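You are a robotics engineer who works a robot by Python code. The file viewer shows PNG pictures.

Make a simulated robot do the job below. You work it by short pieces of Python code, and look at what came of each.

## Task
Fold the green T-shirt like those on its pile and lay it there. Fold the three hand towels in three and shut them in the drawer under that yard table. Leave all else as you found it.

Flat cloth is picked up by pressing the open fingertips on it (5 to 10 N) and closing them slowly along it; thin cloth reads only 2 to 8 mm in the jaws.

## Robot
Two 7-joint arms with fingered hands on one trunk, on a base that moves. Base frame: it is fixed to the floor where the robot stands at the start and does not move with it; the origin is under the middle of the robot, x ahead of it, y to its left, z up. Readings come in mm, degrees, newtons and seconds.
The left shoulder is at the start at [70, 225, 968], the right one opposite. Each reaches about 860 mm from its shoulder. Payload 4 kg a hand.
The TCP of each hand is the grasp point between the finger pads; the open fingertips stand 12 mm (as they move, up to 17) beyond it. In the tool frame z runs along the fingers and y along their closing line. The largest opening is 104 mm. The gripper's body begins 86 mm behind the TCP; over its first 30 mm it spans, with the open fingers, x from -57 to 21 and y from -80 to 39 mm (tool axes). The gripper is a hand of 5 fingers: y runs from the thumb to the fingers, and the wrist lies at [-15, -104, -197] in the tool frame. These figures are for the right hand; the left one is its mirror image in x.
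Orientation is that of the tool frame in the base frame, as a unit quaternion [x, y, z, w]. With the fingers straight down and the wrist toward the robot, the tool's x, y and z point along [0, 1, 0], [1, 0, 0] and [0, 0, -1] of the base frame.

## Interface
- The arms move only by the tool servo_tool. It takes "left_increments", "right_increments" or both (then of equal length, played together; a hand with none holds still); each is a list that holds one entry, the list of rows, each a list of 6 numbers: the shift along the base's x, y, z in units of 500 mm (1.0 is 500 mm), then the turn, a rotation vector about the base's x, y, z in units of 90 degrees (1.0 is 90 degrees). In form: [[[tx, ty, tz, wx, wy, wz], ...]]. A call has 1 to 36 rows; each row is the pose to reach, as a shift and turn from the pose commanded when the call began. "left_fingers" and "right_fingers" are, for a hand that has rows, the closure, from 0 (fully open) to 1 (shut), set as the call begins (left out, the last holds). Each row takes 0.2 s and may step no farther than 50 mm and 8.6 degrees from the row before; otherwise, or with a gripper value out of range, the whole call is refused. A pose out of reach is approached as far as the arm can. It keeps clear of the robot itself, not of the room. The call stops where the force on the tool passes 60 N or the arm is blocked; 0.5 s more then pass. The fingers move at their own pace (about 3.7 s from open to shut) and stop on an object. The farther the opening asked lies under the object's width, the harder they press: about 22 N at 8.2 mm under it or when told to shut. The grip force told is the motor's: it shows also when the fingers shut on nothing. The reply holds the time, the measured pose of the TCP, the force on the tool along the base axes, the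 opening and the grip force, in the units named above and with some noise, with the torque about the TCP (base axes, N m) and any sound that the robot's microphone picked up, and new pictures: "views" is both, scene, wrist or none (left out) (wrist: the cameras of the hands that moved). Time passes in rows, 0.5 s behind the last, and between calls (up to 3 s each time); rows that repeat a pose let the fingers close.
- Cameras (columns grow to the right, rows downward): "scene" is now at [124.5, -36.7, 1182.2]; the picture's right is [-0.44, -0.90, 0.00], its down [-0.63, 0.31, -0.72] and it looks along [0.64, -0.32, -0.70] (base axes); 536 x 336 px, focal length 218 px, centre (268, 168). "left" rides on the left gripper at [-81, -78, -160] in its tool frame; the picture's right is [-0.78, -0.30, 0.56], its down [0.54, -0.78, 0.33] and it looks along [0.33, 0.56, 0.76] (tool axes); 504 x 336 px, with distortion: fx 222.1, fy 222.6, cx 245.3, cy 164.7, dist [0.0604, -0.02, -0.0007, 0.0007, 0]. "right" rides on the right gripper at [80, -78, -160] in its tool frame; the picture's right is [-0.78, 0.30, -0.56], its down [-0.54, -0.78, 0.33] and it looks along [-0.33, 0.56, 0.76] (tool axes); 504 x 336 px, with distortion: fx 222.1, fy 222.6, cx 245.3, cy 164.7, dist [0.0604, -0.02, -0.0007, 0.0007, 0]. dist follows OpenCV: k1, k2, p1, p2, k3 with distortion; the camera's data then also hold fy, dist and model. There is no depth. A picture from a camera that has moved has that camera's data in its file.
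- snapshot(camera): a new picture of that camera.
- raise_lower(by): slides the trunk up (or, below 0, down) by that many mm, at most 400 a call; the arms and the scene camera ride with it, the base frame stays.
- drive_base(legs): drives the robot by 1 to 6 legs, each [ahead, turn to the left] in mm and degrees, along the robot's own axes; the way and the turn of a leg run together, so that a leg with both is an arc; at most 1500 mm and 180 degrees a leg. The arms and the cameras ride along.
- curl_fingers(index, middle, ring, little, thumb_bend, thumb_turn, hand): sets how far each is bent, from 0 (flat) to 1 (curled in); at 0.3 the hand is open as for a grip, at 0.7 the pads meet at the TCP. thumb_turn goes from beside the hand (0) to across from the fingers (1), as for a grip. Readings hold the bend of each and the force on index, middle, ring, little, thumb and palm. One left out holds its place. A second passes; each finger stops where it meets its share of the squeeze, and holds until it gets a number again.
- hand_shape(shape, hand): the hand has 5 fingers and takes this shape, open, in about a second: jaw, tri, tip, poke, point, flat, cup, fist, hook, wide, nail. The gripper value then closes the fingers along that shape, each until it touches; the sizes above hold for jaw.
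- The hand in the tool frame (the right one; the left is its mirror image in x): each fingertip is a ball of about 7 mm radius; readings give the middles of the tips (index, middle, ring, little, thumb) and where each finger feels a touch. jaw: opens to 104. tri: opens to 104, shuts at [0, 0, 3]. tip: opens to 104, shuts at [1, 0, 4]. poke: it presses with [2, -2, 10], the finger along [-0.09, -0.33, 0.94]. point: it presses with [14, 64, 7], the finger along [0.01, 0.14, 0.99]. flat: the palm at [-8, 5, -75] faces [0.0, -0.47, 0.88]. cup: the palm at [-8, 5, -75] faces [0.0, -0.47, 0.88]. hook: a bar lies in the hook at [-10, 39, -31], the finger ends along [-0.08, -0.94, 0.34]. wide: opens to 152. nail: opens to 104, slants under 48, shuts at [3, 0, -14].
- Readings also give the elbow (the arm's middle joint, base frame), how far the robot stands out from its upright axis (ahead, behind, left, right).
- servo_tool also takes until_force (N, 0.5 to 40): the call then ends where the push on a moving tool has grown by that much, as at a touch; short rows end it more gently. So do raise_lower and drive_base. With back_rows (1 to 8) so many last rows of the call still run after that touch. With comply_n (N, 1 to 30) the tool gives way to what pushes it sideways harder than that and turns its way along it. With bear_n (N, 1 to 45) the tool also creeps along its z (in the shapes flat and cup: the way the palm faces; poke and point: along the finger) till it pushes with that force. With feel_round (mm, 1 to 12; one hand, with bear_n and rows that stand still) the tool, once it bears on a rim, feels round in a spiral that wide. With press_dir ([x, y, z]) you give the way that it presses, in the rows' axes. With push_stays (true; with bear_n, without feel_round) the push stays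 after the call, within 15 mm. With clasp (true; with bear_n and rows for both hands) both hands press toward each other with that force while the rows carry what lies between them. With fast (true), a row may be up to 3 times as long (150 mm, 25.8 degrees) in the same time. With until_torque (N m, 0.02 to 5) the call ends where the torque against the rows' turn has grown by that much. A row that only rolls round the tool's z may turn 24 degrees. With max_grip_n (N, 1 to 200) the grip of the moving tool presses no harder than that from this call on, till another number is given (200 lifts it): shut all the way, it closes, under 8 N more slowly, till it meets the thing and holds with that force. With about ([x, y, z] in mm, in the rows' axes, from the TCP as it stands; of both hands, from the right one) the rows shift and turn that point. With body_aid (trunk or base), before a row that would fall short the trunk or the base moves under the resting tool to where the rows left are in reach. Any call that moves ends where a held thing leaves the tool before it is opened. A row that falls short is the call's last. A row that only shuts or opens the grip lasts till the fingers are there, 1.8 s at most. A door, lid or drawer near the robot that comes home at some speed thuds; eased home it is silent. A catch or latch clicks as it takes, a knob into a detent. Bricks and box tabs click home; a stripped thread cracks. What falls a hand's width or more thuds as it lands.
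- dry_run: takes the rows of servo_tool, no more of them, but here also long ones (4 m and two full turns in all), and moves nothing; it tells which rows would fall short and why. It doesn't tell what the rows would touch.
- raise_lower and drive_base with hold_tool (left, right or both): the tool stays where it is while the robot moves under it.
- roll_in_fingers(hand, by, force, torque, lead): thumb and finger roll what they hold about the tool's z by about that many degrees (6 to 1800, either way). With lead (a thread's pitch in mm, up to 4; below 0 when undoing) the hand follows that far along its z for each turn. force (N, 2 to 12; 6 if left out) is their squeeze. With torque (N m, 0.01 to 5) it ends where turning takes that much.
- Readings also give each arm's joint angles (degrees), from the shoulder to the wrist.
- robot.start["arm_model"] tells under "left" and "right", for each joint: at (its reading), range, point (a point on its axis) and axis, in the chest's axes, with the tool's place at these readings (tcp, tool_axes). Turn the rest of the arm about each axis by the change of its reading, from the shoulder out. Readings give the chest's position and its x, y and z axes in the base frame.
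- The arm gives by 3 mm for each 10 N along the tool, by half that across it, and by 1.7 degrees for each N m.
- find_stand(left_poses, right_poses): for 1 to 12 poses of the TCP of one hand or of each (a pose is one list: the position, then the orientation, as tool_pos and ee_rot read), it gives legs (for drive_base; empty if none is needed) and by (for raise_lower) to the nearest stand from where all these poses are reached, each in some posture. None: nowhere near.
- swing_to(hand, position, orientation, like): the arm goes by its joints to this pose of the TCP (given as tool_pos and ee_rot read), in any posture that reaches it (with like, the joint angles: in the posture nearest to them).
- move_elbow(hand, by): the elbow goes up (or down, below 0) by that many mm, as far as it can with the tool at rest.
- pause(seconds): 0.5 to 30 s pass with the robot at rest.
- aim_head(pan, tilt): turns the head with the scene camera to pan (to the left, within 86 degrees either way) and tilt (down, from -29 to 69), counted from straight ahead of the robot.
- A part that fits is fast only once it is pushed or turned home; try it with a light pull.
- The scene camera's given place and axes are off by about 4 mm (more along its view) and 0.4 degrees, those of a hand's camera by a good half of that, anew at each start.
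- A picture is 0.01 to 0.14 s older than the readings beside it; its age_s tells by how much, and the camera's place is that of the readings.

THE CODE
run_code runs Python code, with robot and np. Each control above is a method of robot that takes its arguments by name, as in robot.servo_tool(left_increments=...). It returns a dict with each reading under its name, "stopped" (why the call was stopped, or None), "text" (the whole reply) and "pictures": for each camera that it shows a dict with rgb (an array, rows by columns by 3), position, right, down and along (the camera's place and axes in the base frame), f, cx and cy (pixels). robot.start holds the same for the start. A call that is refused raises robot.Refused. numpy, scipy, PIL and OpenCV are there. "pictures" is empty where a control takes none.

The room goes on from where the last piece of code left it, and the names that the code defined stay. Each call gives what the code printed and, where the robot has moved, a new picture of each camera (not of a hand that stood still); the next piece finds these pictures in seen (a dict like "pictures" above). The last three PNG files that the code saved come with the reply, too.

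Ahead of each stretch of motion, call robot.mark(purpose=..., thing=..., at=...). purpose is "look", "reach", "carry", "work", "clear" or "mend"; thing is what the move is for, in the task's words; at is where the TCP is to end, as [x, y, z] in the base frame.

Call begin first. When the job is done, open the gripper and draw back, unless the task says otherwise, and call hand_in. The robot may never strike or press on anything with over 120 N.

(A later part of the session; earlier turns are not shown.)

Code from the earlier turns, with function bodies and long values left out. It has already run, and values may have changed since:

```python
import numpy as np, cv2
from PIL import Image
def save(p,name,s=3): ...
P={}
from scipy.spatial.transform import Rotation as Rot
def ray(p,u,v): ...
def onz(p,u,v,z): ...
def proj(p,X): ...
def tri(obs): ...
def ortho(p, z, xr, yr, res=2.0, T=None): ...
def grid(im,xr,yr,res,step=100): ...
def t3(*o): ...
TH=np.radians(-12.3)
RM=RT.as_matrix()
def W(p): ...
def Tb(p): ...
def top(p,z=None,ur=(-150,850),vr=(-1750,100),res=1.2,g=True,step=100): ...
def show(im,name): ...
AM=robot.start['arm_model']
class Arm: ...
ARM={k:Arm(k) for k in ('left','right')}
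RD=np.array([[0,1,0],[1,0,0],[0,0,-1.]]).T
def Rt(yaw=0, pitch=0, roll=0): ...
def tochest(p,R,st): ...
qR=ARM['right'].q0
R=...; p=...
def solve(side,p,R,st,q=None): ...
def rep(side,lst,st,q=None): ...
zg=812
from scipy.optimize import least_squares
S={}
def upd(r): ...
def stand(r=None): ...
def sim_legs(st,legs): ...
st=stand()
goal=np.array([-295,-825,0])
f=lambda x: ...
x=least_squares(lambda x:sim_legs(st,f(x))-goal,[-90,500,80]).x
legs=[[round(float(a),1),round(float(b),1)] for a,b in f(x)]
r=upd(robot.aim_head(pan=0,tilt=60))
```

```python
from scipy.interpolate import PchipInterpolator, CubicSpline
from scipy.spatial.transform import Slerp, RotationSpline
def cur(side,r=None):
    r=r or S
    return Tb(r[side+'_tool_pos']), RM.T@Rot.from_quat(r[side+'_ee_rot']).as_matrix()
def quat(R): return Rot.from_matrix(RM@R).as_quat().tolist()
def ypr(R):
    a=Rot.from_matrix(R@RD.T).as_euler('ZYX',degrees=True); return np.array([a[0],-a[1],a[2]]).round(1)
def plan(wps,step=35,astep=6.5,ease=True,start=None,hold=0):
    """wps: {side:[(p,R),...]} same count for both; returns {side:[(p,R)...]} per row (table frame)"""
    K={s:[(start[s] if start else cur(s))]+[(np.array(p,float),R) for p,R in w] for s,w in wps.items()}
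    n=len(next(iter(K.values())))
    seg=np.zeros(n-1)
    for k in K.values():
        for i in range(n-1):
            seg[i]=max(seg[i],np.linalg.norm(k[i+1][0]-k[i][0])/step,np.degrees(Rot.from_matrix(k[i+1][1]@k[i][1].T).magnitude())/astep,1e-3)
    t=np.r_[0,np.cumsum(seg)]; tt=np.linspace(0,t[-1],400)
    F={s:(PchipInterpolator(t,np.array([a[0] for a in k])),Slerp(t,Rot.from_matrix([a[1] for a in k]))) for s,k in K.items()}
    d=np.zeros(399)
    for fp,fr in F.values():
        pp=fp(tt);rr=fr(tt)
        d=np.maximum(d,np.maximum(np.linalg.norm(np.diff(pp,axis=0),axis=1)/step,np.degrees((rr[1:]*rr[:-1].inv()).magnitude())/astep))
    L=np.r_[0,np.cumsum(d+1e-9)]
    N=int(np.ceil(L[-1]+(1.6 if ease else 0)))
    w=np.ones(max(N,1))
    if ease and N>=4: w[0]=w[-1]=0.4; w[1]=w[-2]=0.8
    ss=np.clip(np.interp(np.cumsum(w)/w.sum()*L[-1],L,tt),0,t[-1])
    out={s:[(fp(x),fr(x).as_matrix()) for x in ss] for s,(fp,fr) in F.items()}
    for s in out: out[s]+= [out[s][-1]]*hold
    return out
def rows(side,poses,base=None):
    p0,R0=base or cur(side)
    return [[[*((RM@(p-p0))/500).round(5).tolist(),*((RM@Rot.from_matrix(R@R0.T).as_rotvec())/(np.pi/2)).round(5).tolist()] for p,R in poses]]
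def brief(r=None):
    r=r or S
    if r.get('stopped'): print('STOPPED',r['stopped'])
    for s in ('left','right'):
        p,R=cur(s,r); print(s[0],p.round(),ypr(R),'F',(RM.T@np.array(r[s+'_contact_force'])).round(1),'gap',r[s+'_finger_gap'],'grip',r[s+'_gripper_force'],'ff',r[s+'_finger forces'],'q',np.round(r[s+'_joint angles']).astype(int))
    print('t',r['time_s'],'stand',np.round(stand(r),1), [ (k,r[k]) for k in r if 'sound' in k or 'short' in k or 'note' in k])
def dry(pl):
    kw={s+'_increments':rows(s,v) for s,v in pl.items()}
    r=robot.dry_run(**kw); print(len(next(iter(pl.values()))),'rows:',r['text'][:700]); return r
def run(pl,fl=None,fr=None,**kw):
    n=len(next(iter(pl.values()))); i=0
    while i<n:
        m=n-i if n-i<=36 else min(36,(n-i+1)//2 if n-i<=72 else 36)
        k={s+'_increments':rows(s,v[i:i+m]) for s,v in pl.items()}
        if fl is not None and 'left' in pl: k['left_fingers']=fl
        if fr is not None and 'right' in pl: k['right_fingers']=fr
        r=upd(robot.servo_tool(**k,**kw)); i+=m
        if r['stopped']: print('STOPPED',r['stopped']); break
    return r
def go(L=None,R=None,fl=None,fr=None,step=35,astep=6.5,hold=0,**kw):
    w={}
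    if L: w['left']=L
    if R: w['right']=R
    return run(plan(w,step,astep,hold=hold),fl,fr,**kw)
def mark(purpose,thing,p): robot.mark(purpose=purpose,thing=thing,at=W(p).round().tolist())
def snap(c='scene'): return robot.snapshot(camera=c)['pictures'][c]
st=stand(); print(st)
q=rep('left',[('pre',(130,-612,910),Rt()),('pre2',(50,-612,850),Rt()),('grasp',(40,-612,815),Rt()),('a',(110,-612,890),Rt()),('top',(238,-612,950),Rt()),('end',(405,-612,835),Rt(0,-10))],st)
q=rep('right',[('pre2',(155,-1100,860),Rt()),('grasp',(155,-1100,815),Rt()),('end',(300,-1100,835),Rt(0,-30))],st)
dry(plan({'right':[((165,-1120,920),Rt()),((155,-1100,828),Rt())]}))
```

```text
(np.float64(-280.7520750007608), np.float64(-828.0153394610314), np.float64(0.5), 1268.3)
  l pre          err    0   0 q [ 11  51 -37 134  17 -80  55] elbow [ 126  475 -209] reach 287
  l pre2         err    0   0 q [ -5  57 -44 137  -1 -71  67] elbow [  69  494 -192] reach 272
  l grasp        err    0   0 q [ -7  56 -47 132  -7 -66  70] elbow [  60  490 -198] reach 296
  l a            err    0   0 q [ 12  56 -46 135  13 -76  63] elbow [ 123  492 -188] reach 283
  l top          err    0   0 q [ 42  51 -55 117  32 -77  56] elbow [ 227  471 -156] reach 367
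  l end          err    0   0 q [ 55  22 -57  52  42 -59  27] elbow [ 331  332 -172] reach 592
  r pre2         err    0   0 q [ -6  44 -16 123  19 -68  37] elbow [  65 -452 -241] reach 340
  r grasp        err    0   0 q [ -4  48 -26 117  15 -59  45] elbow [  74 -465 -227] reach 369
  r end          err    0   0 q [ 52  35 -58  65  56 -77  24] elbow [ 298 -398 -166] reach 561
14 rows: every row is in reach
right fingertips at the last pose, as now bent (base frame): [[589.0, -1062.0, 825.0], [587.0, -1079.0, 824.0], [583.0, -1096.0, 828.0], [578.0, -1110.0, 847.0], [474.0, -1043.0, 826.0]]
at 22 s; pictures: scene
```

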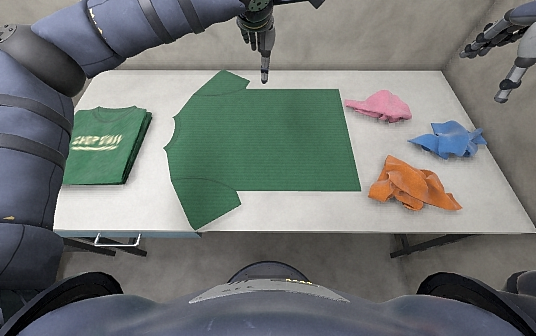

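```python
mark("reach","green T-shirt",(42,-612,826))
r=upd(robot.swing_to(hand='left',position=W((140,-612,925)).tolist(),orientation=quat(Rt()),like=[13,51,-37,134,19,-80,55])); brief()
def cl(g): return float(np.clip(1-g/104,0,1))
r=go(L=[((70,-612,870),Rt()),((42,-612,828),Rt())],R=[((160,-1105,900),Rt()),((160,-1098,828),Rt())],fl=cl(45),fr=cl(38),views='both'); brief()
print(r['left_fingertips'],r['right_fingertips'])
```

```text
l [ 140. -612.  925.] [-0.  -0.   0.2] F [0.8 0.3 1.6] gap 103.8 grip 0.1 ff [0.0, 0.0, 0.0, 0.1, 0.0, 0.0] q [ 13  49 -36 134  19 -84  53]
r [  175. -1197.  1219.] [ 0.5  0.  -0.2] F [1.9 0.8 0.5] gap 103.8 grip 0.0 ff [0.0, 0.1, 0.1, 0.0, 0.1, 0.1] q [  48   69   -8  120   74 -103   31]
t 26.3 stand [-2.8080e+02 -8.2800e+02  5.0000e-01  1.2686e+03] []
l [  42. -612.  828.] [-0.   0.  -0.3] F [1.5 2.7 2.5] gap 43.8 grip 0.1 ff [0.0, 0.0, 0.2, 0.1, 0.1, 0.1] q [-10  54 -42 134  -5 -68  66]
r [  160. -1098.   828.] [ 0.1 -0.2 -0. ] F [ 1.7 -1.   1.2] gap 36.9 grip 0.0 ff [0.0, 0.0, 0.1, 0.1, 0.0, 0.0] q [  0  51 -29 118  17 -60  47]
t 29.5 stand [-2.8080e+02 -8.2800e+02  5.0000e-01  1.2683e+03] []
[[-5.7, 29.7, 6.1], [11.0, 29.2, 4.3], [27.7, 30.3, -0.4], [42.3, 33.7, -11.7], [0.0, -29.6, 2.6]] [[6.1, 26.1, 4.4], [-10.9, 25.1, 4.2], [-26.7, 27.1, -0.4], [-42.4, 29.0, -11.7], [0.4, -26.8, 3.5]]
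at 30 s; pictures: scene, right, left
```

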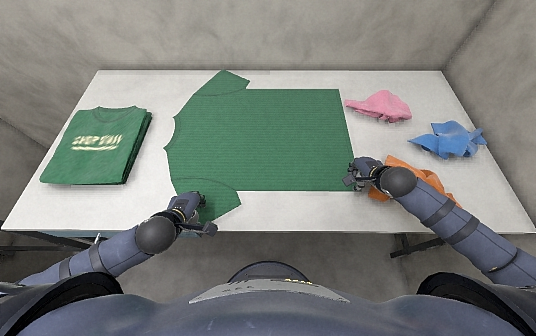

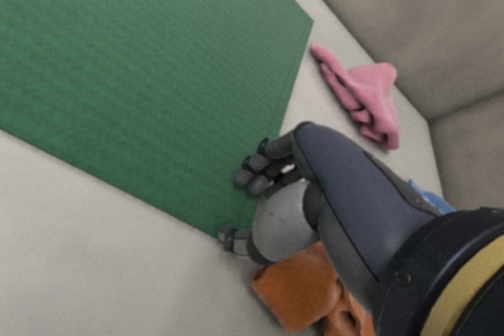

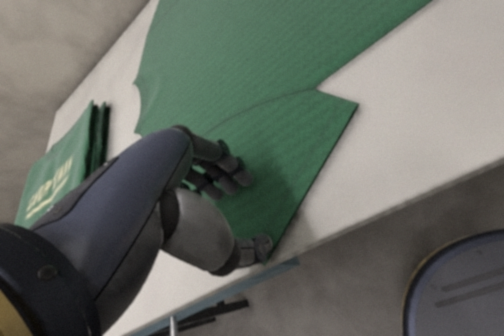

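```python
def tips(side,r=None):
    r=r or S; p,R=cur(side,r); return p+np.array(r[side+'_fingertips'])@R.T
def topm(p,c,half=120,res=0.4,z=None,marks=(),step=50):
    ur=(c[0]-half,c[0]+half);vr=(c[1]-half,c[1]+half)
    im=top(p,z,ur,vr,res,step=step)
    for m in marks: cv2.circle(im,(int((vr[1]-m[1])/res),int((ur[1]-m[0])/res)),int(6/res),(255,0,255),1)
    return im
show(np.hstack([topm(seen[s],cur(s)[0],z=803,marks=tips(s)) for s in ('left','right')]),'a.png')
P['L2']=seen['left'];P['R2']=seen['right'];P['s3']=seen['scene']
```

```text
at 30 s; pictures: a.png
```

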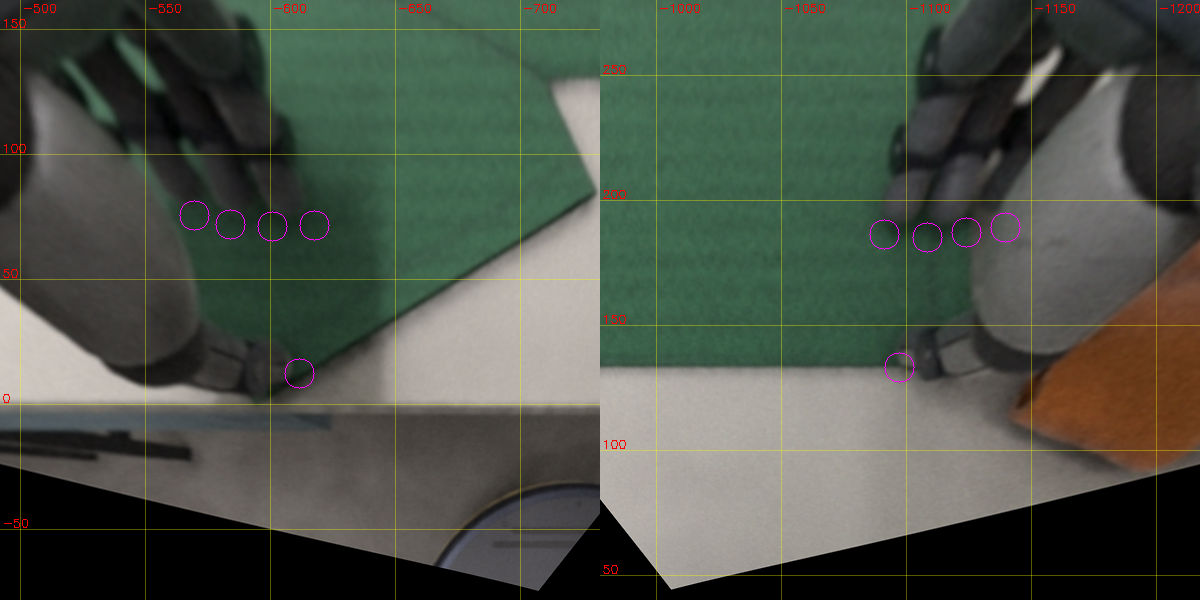

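```python
def press(targets,n=7,N=7,**kw):
    pl={s:[(np.array(p,float),R)]*n for s,(p,R) in targets.items()}
    return run(pl,bear_n=N,**kw)
def shut(sides,shift=None,n=9,N=7,k=None,**kw):
    pl={}
    for s in sides:
        p,R=cur(s); d=np.zeros(3) if shift is None else np.array(shift[s],float); kk=k or n
        pl[s]=[(p+d*min(1,(i+1)/kk),R) for i in range(n)]
    return run(pl,fl=1,fr=1,bear_n=N,**kw)
mark("reach","green T-shirt",(47,-608,814))
r=press({'left':((47,-608,821),Rt()),'right':((166,-1100,821),Rt())}); brief()
r=shut(['left','right'],{'left':(12,0,0),'right':(10,0,0)},n=10,k=7); brief()
```

```text
l [  47. -608.  817.] [-0.  -0.   0.2] F [0.  1.2 2.3] gap 43.8 grip 0.0 ff [0.0, 0.0, 0.0, 0.1, 0.0, 0.0] q [-10  53 -42 132  -5 -66  65]
r [  166. -1100.   814.] [-0.   0.3  0. ] F [-0.1 -0.3  5.4] gap 36.9 grip 0.0 ff [0.1, 0.0, 0.0, 0.1, 0.0, 0.1] q [  0  50 -30 114  16 -58  46]
t 31.3 stand [-2.8080e+02 -8.2800e+02  5.0000e-01  1.2683e+03] []
l [  59. -608.  813.] [-0.  -0.   0.2] F [ 0.7 -0.   2. ] gap 0.0 grip 22.3 ff [0.1, 0.0, 0.0, 0.0, 0.1, 0.1] q [ -8  52 -42 130  -4 -66  64]
r [  176. -1099.   814.] [0.1 0.2 0. ] F [-0.4  1.   7.2] gap 0.0 grip 21.8 ff [0.1, 0.1, 0.1, 0.0, 0.0, 0.1] q [  2  49 -30 113  17 -58  45]
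t 33.8 stand [-2.8080e+02 -8.2800e+02  5.0000e-01  1.2683e+03] []
at 34 s; pictures: scene, right, left
```

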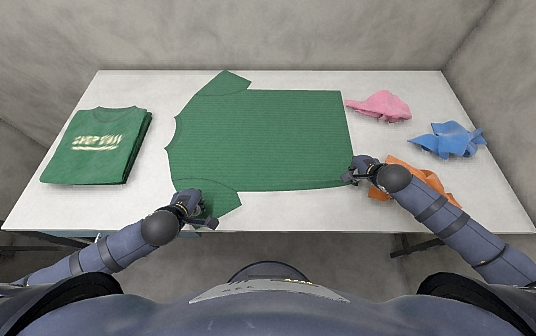

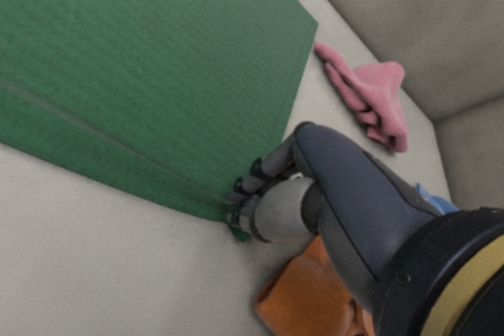

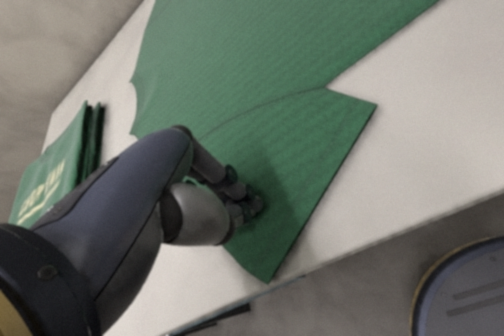

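```python
def crop(p,box,s=6):
    im=Image.fromarray(p['rgb']).crop(box); return np.array(im.resize((im.width*s,im.height*s),Image.LANCZOS))
def gam(im,g=0.7): return (255*(im/255.)**g).astype(np.uint8)
show(gam(np.hstack([crop(seen['left'],(190,150,320,290)),crop(seen['right'],(160,130,290,270))])),'a.png')
print(S['text'])
```

```text
time_s: 33.8
left_tool_pos: [542.4, -554.7, 813.0]
left_ee_rot: [0.779, 0.627, 0.001, -0.001]
left_contact_force: [0.7, -0.2, 2.0]
left_mean force: [0.43, 0.12, 1.49]
left_torque: [-0.08, 0.32, -0.19]
left_finger_gap: 0.0
left_gripper_force: 22.3
left_shape: jaw
left_bend: [0.7, 0.71, 0.72, 0.72, 0.7, 1.0]
left_finger forces: [0.1, 0.0, 0.0, 0.0, 0.1, 0.1]
left_fingertips: [[-6.5, 2.0, 4.0], [11.0, 3.1, 4.6], [27.7, -1.3, 1.1], [44.0, 1.5, -12.0], [2.1, 0.0, 0.6]]
left_joint angles: [-7.8, 52.0, -42.2, 129.9, -3.6, -65.9, 63.9]
left_elbow: [318.0, -238.0, 1054.0]
right_tool_pos: [552.1, -1059.7, 814.1]
right_ee_rot: [0.778, 0.628, 0.001, 0.001]
right_contact_force: [-0.2, 1.1, 7.2]
right_mean force: [0.58, 1.37, 7.28]
right_torque: [-0.31, 0.14, -0.13]
right_finger_gap: 0.0
right_gripper_force: 21.8
right_shape: jaw
right_bend: [0.68, 0.71, 0.72, 0.72, 0.7, 1.0]
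right_finger forces: [0.1, 0.1, 0.1, 0.0, 0.0, 0.1]
right_fingertips: [[6.7, 5.7, 4.5], [-9.9, 3.6, 3.6], [-27.6, -0.1, 1.2], [-42.3, 1.8, -12.0], [0.2, -9.7, 4.5]]
right_joint angles: [2.1, 48.9, -30.0, 113.0, 16.9, -57.9, 45.1]
right_elbow: [161.0, -1169.0, 1045.0]
left joints allow a turn about the tool's z of: [290.0, -90.0]
right joints allow a turn about the tool's z of: [110.0, -220.0]
trunk travel left (down, up): [-763.0, 177.0]
robot x, y, heading: [163.8, -697.2, -11.8]
stands out: [500.0, 270.0, 550.0, 550.0]
chest position: [163.9, -692.2, 1268.3]
chest axes: [[0.9782, -0.2076, 0.0006], [0.2076, 0.9782, -0.0002], [-0.0006, 0.0003, 1.0]]
head pan, tilt: [-0.1, 60.1]
at 34 s; pictures: a.png
```

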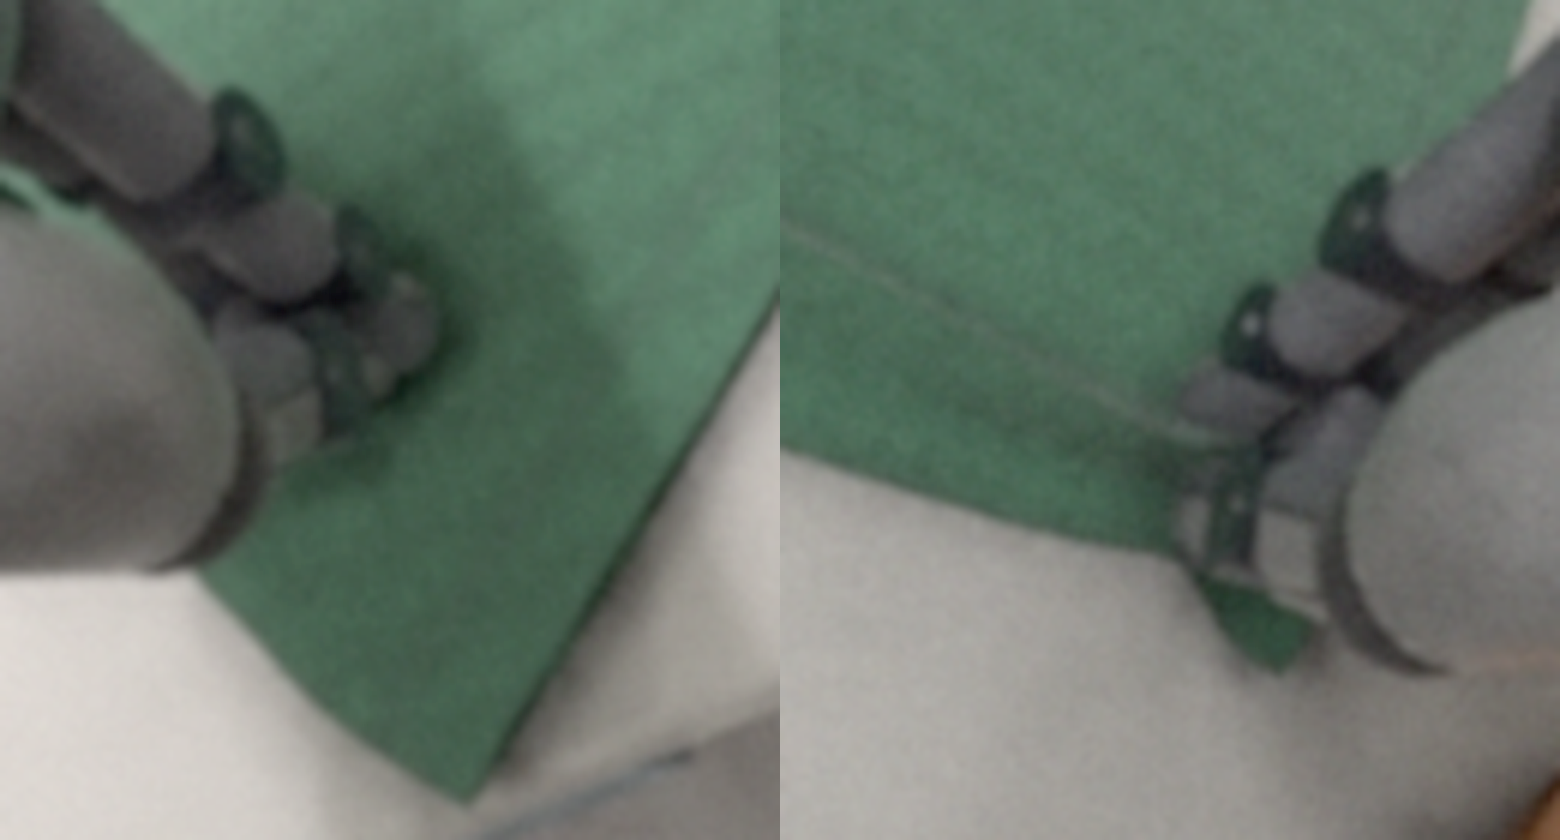

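```python
def held(s):
    t=S[s+'_fingertips']; return dict(thumb=t[4],index=t[0],middle=t[1],gap=S[s+'_finger_gap'])
mark("mend","green T-shirt",(47,-608,813))
p=np.array([47,-608,820.]); r=run({'left':[(np.array([53,-608,819.]),Rt())]+[(p,Rt())]*5},fl=cl(45)); brief()
r=press({'left':((47,-608,814),Rt())},n=7); brief(); print(S.get('left_mean force'))
```

```text
l [  47. -608.  819.] [-0.  -0.   0.2] F [0.  0.7 1.4] gap 45.0 grip 0.0 ff [0.0, 0.0, 0.0, 0.0, 0.1, 0.0] q [-10  53 -42 132  -5 -67  65]
r [  176. -1099.   814.] [0.1 0.2 0. ] F [-0.   1.4  6.8] gap 0.0 grip 22.3 ff [0.0, 0.0, 0.0, 0.1, 0.0, 0.0] q [  2  49 -30 113  17 -58  45]
t 35.2 stand [-2.8080e+02 -8.2800e+02  5.0000e-01  1.2683e+03] []
l [  48. -608.  813.] [-0.   0.2  0.1] F [-0.8  0.8  9.3] gap 45.6 grip 0.1 ff [0.0, 0.0, 0.1, 0.0, 0.1, 0.0] q [-10  53 -42 131  -6 -66  65]
r [  176. -1099.   814.] [0.1 0.2 0.1] F [0.5 1.8 6.4] gap 0.0 grip 22.3 ff [0.1, 0.1, 0.1, 0.1, 0.0, 0.1] q [  2  49 -30 113  17 -58  45]
t 37.0 stand [-2.8080e+02 -8.2800e+02  5.0000e-01  1.2684e+03] []
[-0.57, 0.75, 5.47]
at 37 s; pictures: scene, left
```

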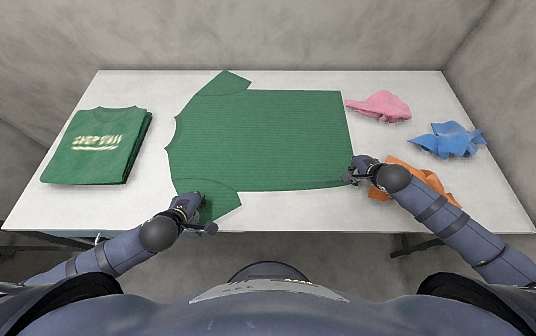

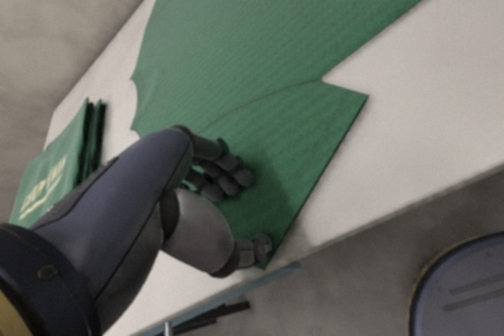

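```python
r=shut(['left'],{'left':(12,0,0)},n=10,k=7); brief(); print(held('left'),held('right'))
show(gam(np.hstack([crop(r['pictures'].get('left') or snap('left'),(190,150,320,290))])),'a.png')
show(top(snap()),'b.png')
```

```text
l [  60. -608.  814.] [-0.   0.2  0.1] F [2.4 0.8 6.9] gap 0.0 grip 18.7 ff [0.0, 0.0, 0.0, 0.1, 0.0, 0.1] q [ -8  52 -42 130  -4 -66  64]
r [  176. -1099.   814.] [0.1 0.2 0.1] F [0.3 1.4 6.7] gap 0.0 grip 22.1 ff [0.1, 0.1, 0.0, 0.0, 0.1, 0.0] q [  2  49 -30 113  17 -58  45]
t 39.5 stand [-2.8080e+02 -8.2800e+02  5.0000e-01  1.2683e+03] []
{'thumb': [-0.2, -11.8, 4.3], 'index': [-6.7, 5.0, 4.5], 'middle': [11.2, 3.6, 5.0], 'gap': 0.0} {'thumb': [0.2, -9.7, 4.5], 'index': [6.7, 5.7, 4.5], 'middle': [-12.5, 3.7, 4.0], 'gap': 0.0}
at 42 s; pictures: scene, left, a.png, b.png
```

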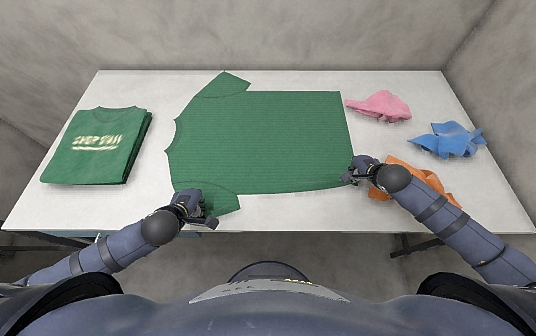

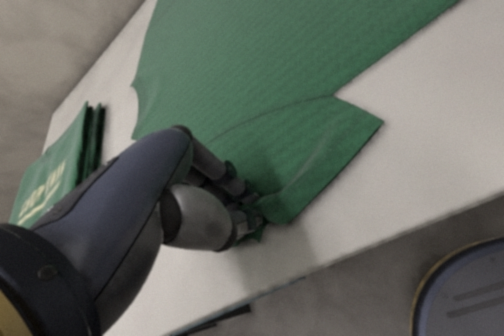

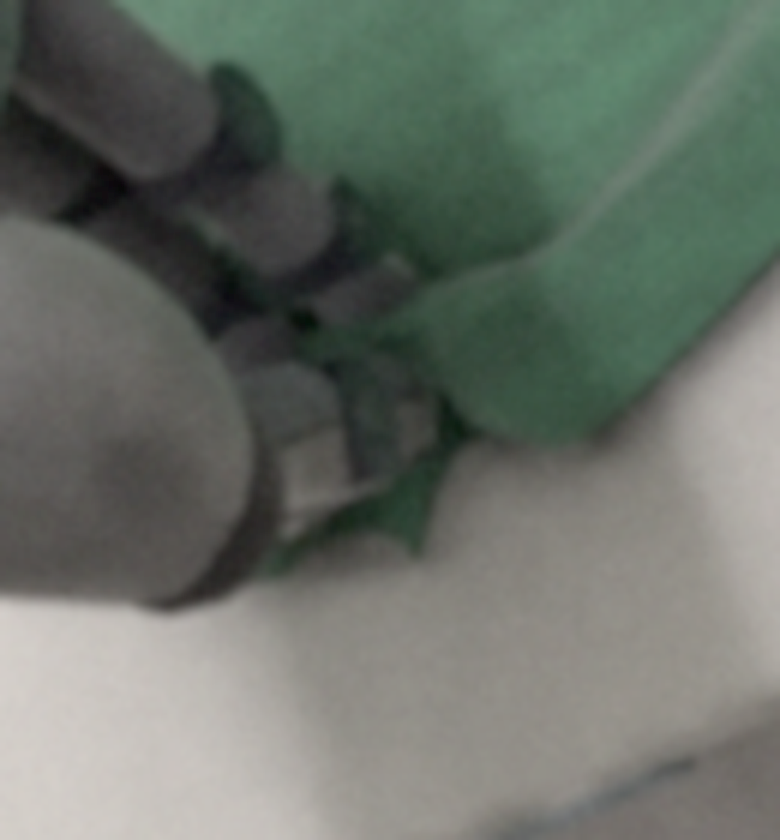

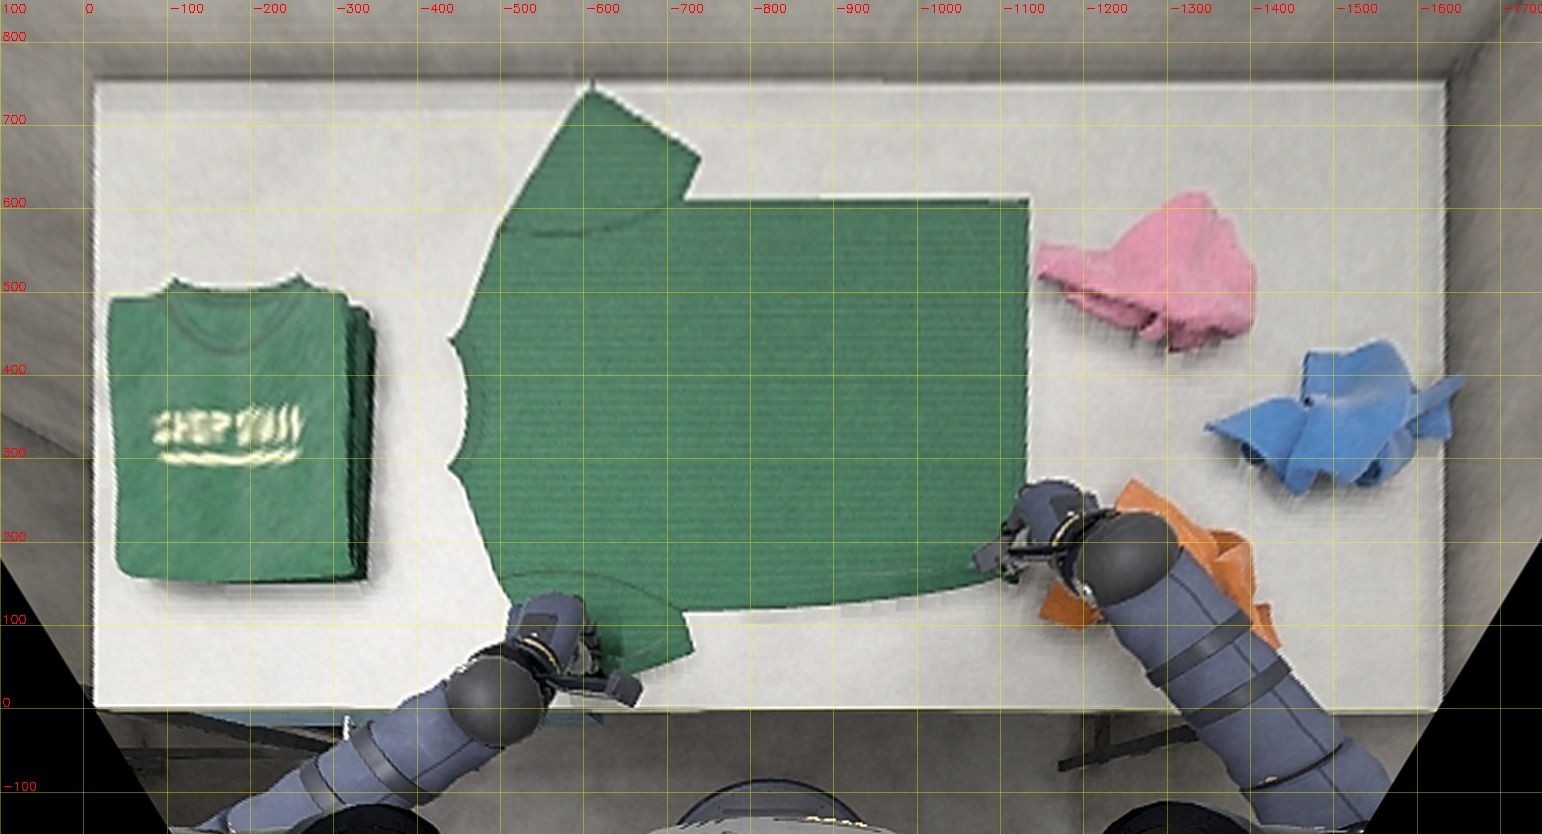

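```python
mark("work","green T-shirt",(388,-608,830))
Lw=[((85,-608,865),Rt()),((150,-608,925),Rt()),((224,-608,950),Rt()),((310,-608,910),Rt(0,-5)),((388,-608,830),Rt(0,-10))]
Rw=[((180,-1100,835),Rt()),((198,-1101,856),Rt(0,-5)),((226,-1102,865),Rt(0,-12)),((255,-1102,853),Rt(0,-22)),((278,-1102,830),Rt(0,-30))]
pl=plan({'left':Lw,'right':Rw},step=28); d=dry(pl)
if 'every row' in d['text']:
    r=run(pl); brief(); print(held('left'),held('right')); show(top(snap()),'b.png')
```

```text
18 rows: every row is in reach
left fingertips at the last pose, as now bent (base frame): [[866.0, -630.0, 821.0], [865.0, -612.0, 823.0], [869.0, -597.0, 827.0], [875.0, -583.0, 839.0], [854.0, -623.0, 826.0]]
right fingertips at the last pose, as now bent (base frame): [[655.0, -1078.0, 820.0], [650.0, -1097.0, 821.0], [644.0, -1111.0, 827.0], [650.0, -1127.0, 836.0], [641.0, -1082.0, 828.0]]
l [ 387. -609.  828.] [  0.3 -10.1  -0.2] F [1.3 0.7 2.7] gap 0.0 grip 22.4 ff [0.0, 0.0, 0.0, 0.1, 0.0, 0.1] q [ 46  20 -42  58  31 -64  23]
r [  278. -1103.   827.] [ -0.4 -30.2  -0.1] F [ 0.7  0.9 -0.1] gap 0.0 grip 22.5 ff [0.0, 0.1, 0.1, 0.0, 0.0, 0.0] q [ 40  31 -38  70  43 -85  20]
t 47.2 stand [-2.8080e+02 -8.2800e+02  5.0000e-01  1.2685e+03] []
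{'thumb': [-0.6, -8.2, 3.0], 'index': [-5.5, 5.6, 4.5], 'middle': [13.5, 0.0, 4.6], 'gap': 0.0} {'thumb': [-0.7, -7.7, 3.8], 'index': [6.7, 5.7, 4.5], 'middle': [-12.5, 3.7, 4.0], 'gap': 0.0}
at 47 s; pictures: scene, right, left, b.png
```

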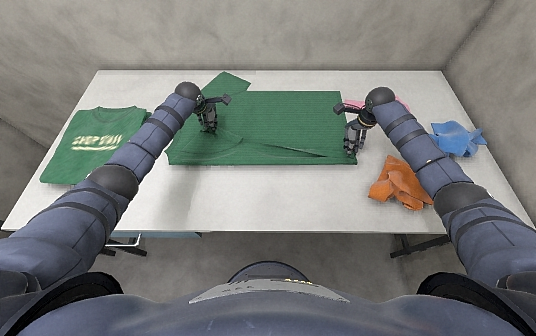

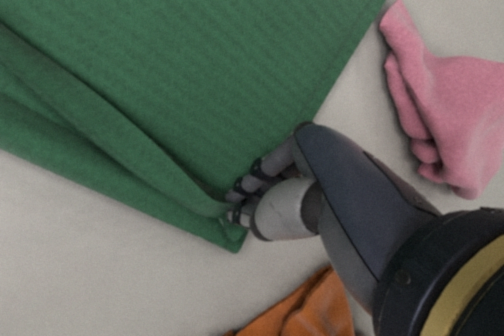

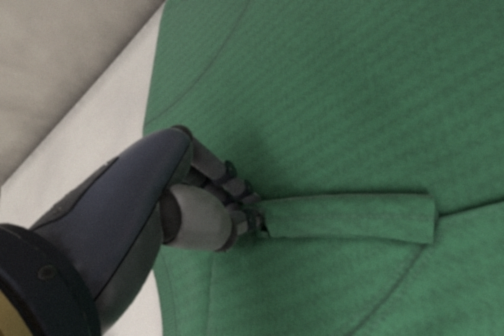

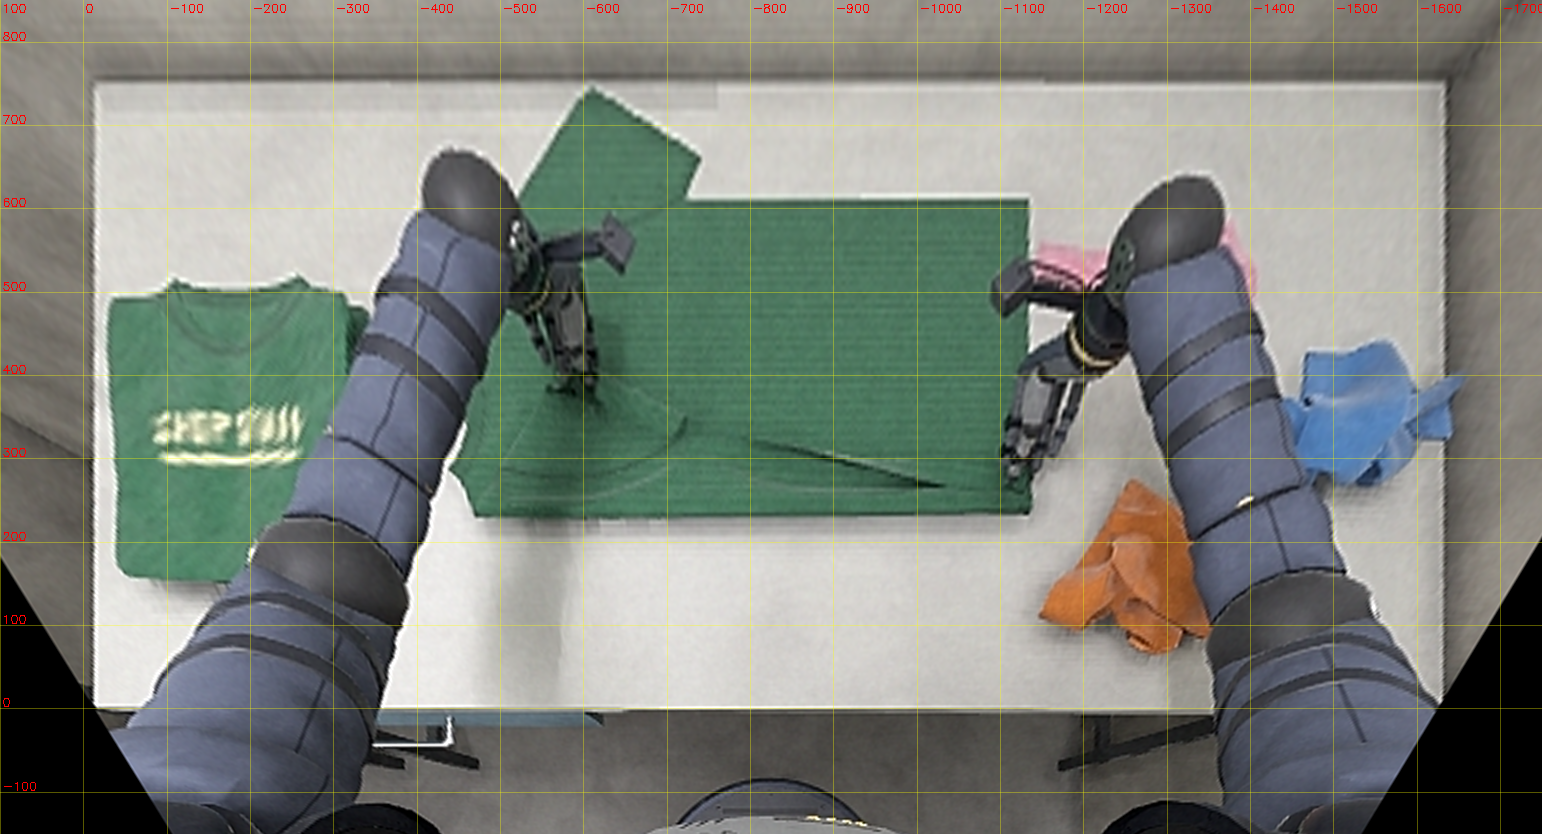

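```python
mark("clear","green T-shirt",(410,-608,826))
def lin(side,p1,R1,n,hold=0):
    p0,R0=cur(side); sl=Slerp([0,1],Rot.from_matrix([R0,R1]))
    o=[(p0+(np.array(p1,float)-p0)*(i+1)/n,sl((i+1)/n).as_matrix()) for i in range(n)]
    return o+[o[-1]]*hold
r=run({'left':lin('left',(408,-608,828),Rt(0,0),6),'right':lin('right',(296,-1102,828),Rt(0,-10),6)},fl=cl(36),fr=cl(36)); brief()
show(top(snap()),'b.png')
```

```text
l [ 408. -608.  827.] [-0.  -0.1 -0.2] F [1.1 0.7 2.7] gap 34.8 grip 0.1 ff [0.0, 0.1, 0.0, 0.0, 0.0, 0.1] q [ 43  21 -41  61  25 -54  27]
r [  296. -1102.   828.] [-0.1 -9.9 -0.1] F [ 2.  -0.2 -0.7] gap 34.5 grip 0.0 ff [0.1, 0.0, 0.0, 0.0, 0.0, 0.1] q [ 30  36 -35  85  33 -68  27]
t 48.9 stand [-2.8080e+02 -8.2800e+02  5.0000e-01  1.2685e+03] []
at 49 s; pictures: scene, right, left, b.png
```

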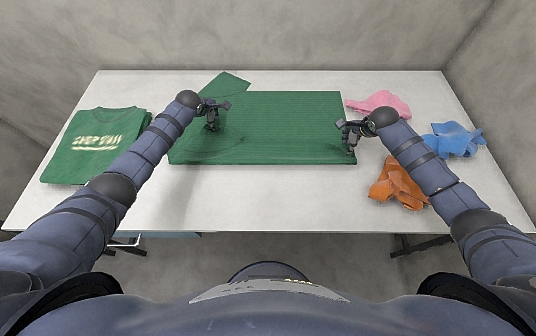

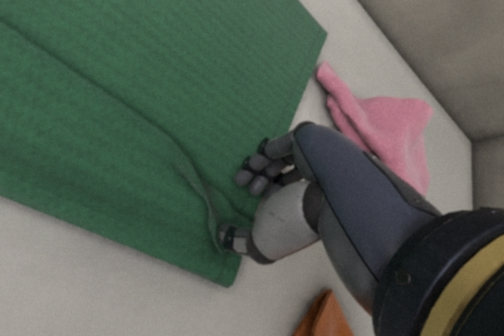

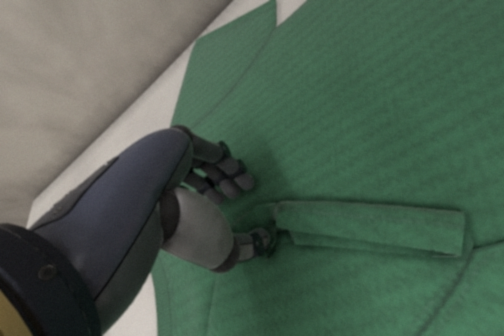

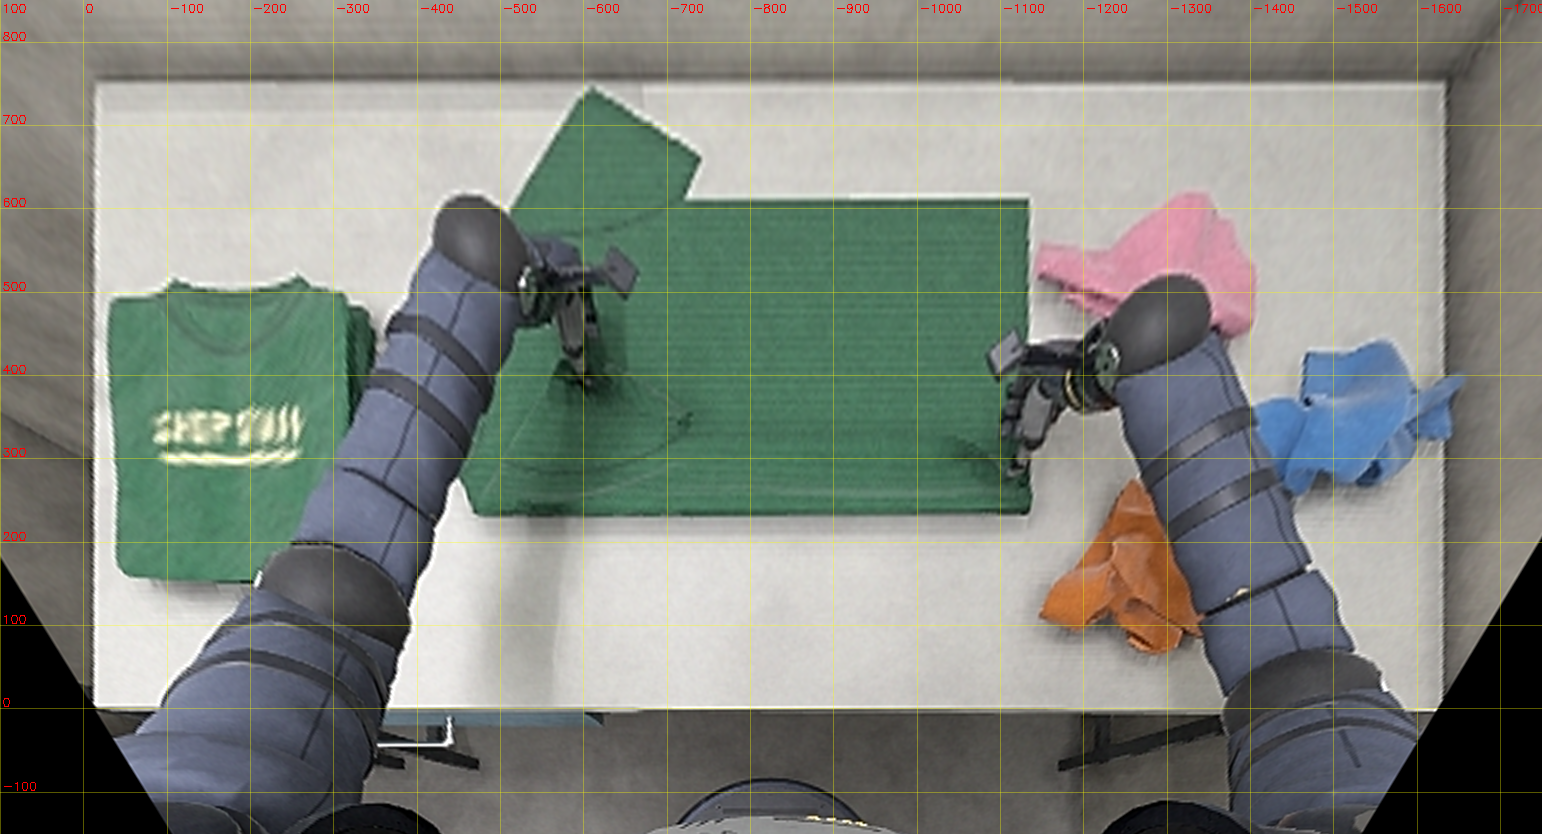

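```python
mark("work","green T-shirt",(470,-625,850))
r=go(L=[((425,-613,820),Rt(0,4)),((462,-622,822),Rt(0,10)),((478,-622,865),Rt(0,12))],R=[((318,-1104,820),Rt(0,0)),((365,-1106,821),Rt(0,4)),((378,-1106,865),Rt(0,4))],step=18); brief()
show(top(snap()),'b.png')
```

```text
l [ 478. -621.  866.] [-0.1 11.7  0.3] F [0.7 0.8 2. ] gap 34.8 grip 0.1 ff [0.1, 0.0, 0.1, 0.0, 0.1, 0.1] q [ 49  16 -43  52  18 -42  29]
r [  378. -1106.   865.] [ 0.4  4.  -0.2] F [1.3 1.3 0.5] gap 34.5 grip 0.1 ff [0.0, 0.0, 0.0, 0.1, 0.0, 0.0] q [ 35  34 -35  78  28 -56  25]
t 51.2 stand [-2.8080e+02 -8.2800e+02  5.0000e-01  1.2679e+03] []
at 51 s; pictures: scene, right, left, b.png
```

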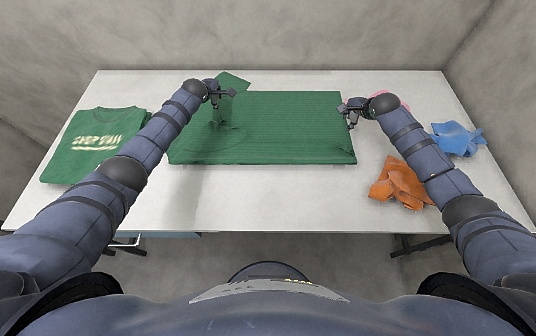

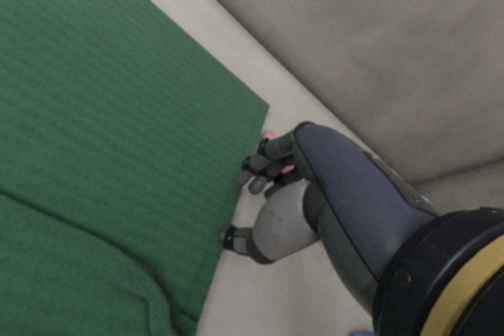

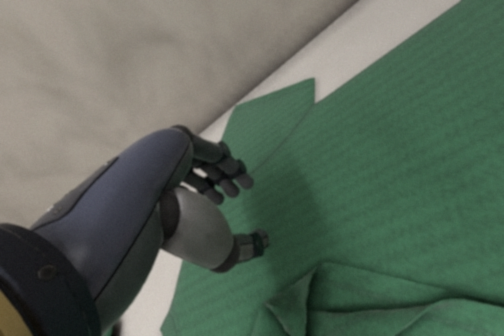

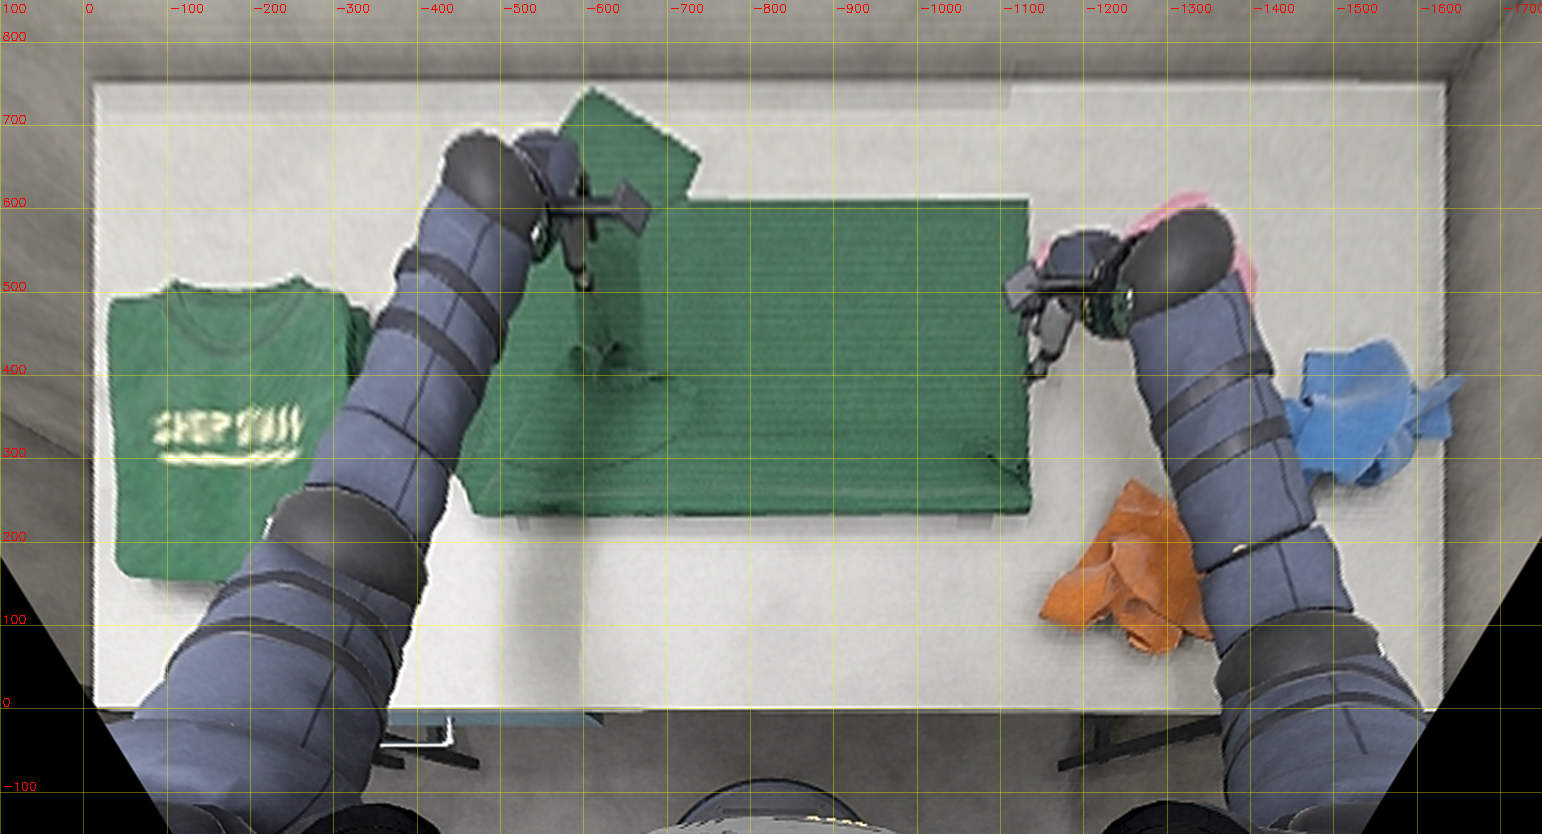

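```python
def avg(c='scene',n=4):
    ps=[snap(c) for _ in range(n)]; p=dict(ps[-1]); p['rgb']=np.mean([q['rgb'] for q in ps],0).round().astype(np.uint8); return p
def enh(im,lo=20,hi=150): return np.clip((im.astype(float)-lo)*255/(hi-lo),0,255).astype(np.uint8)
L=avg('left');R_=avg('right');Sc=avg()
show(np.hstack([enh(topm(L,(380,-630),150,0.4,808)),enh(topm(R_,(330,-1050),150,0.4,808))]),'a.png')
show(enh(crop(Sc,(160,80,370,175),7)),'b.png')
```

```text
at 51 s; pictures: a.png, b.png
```

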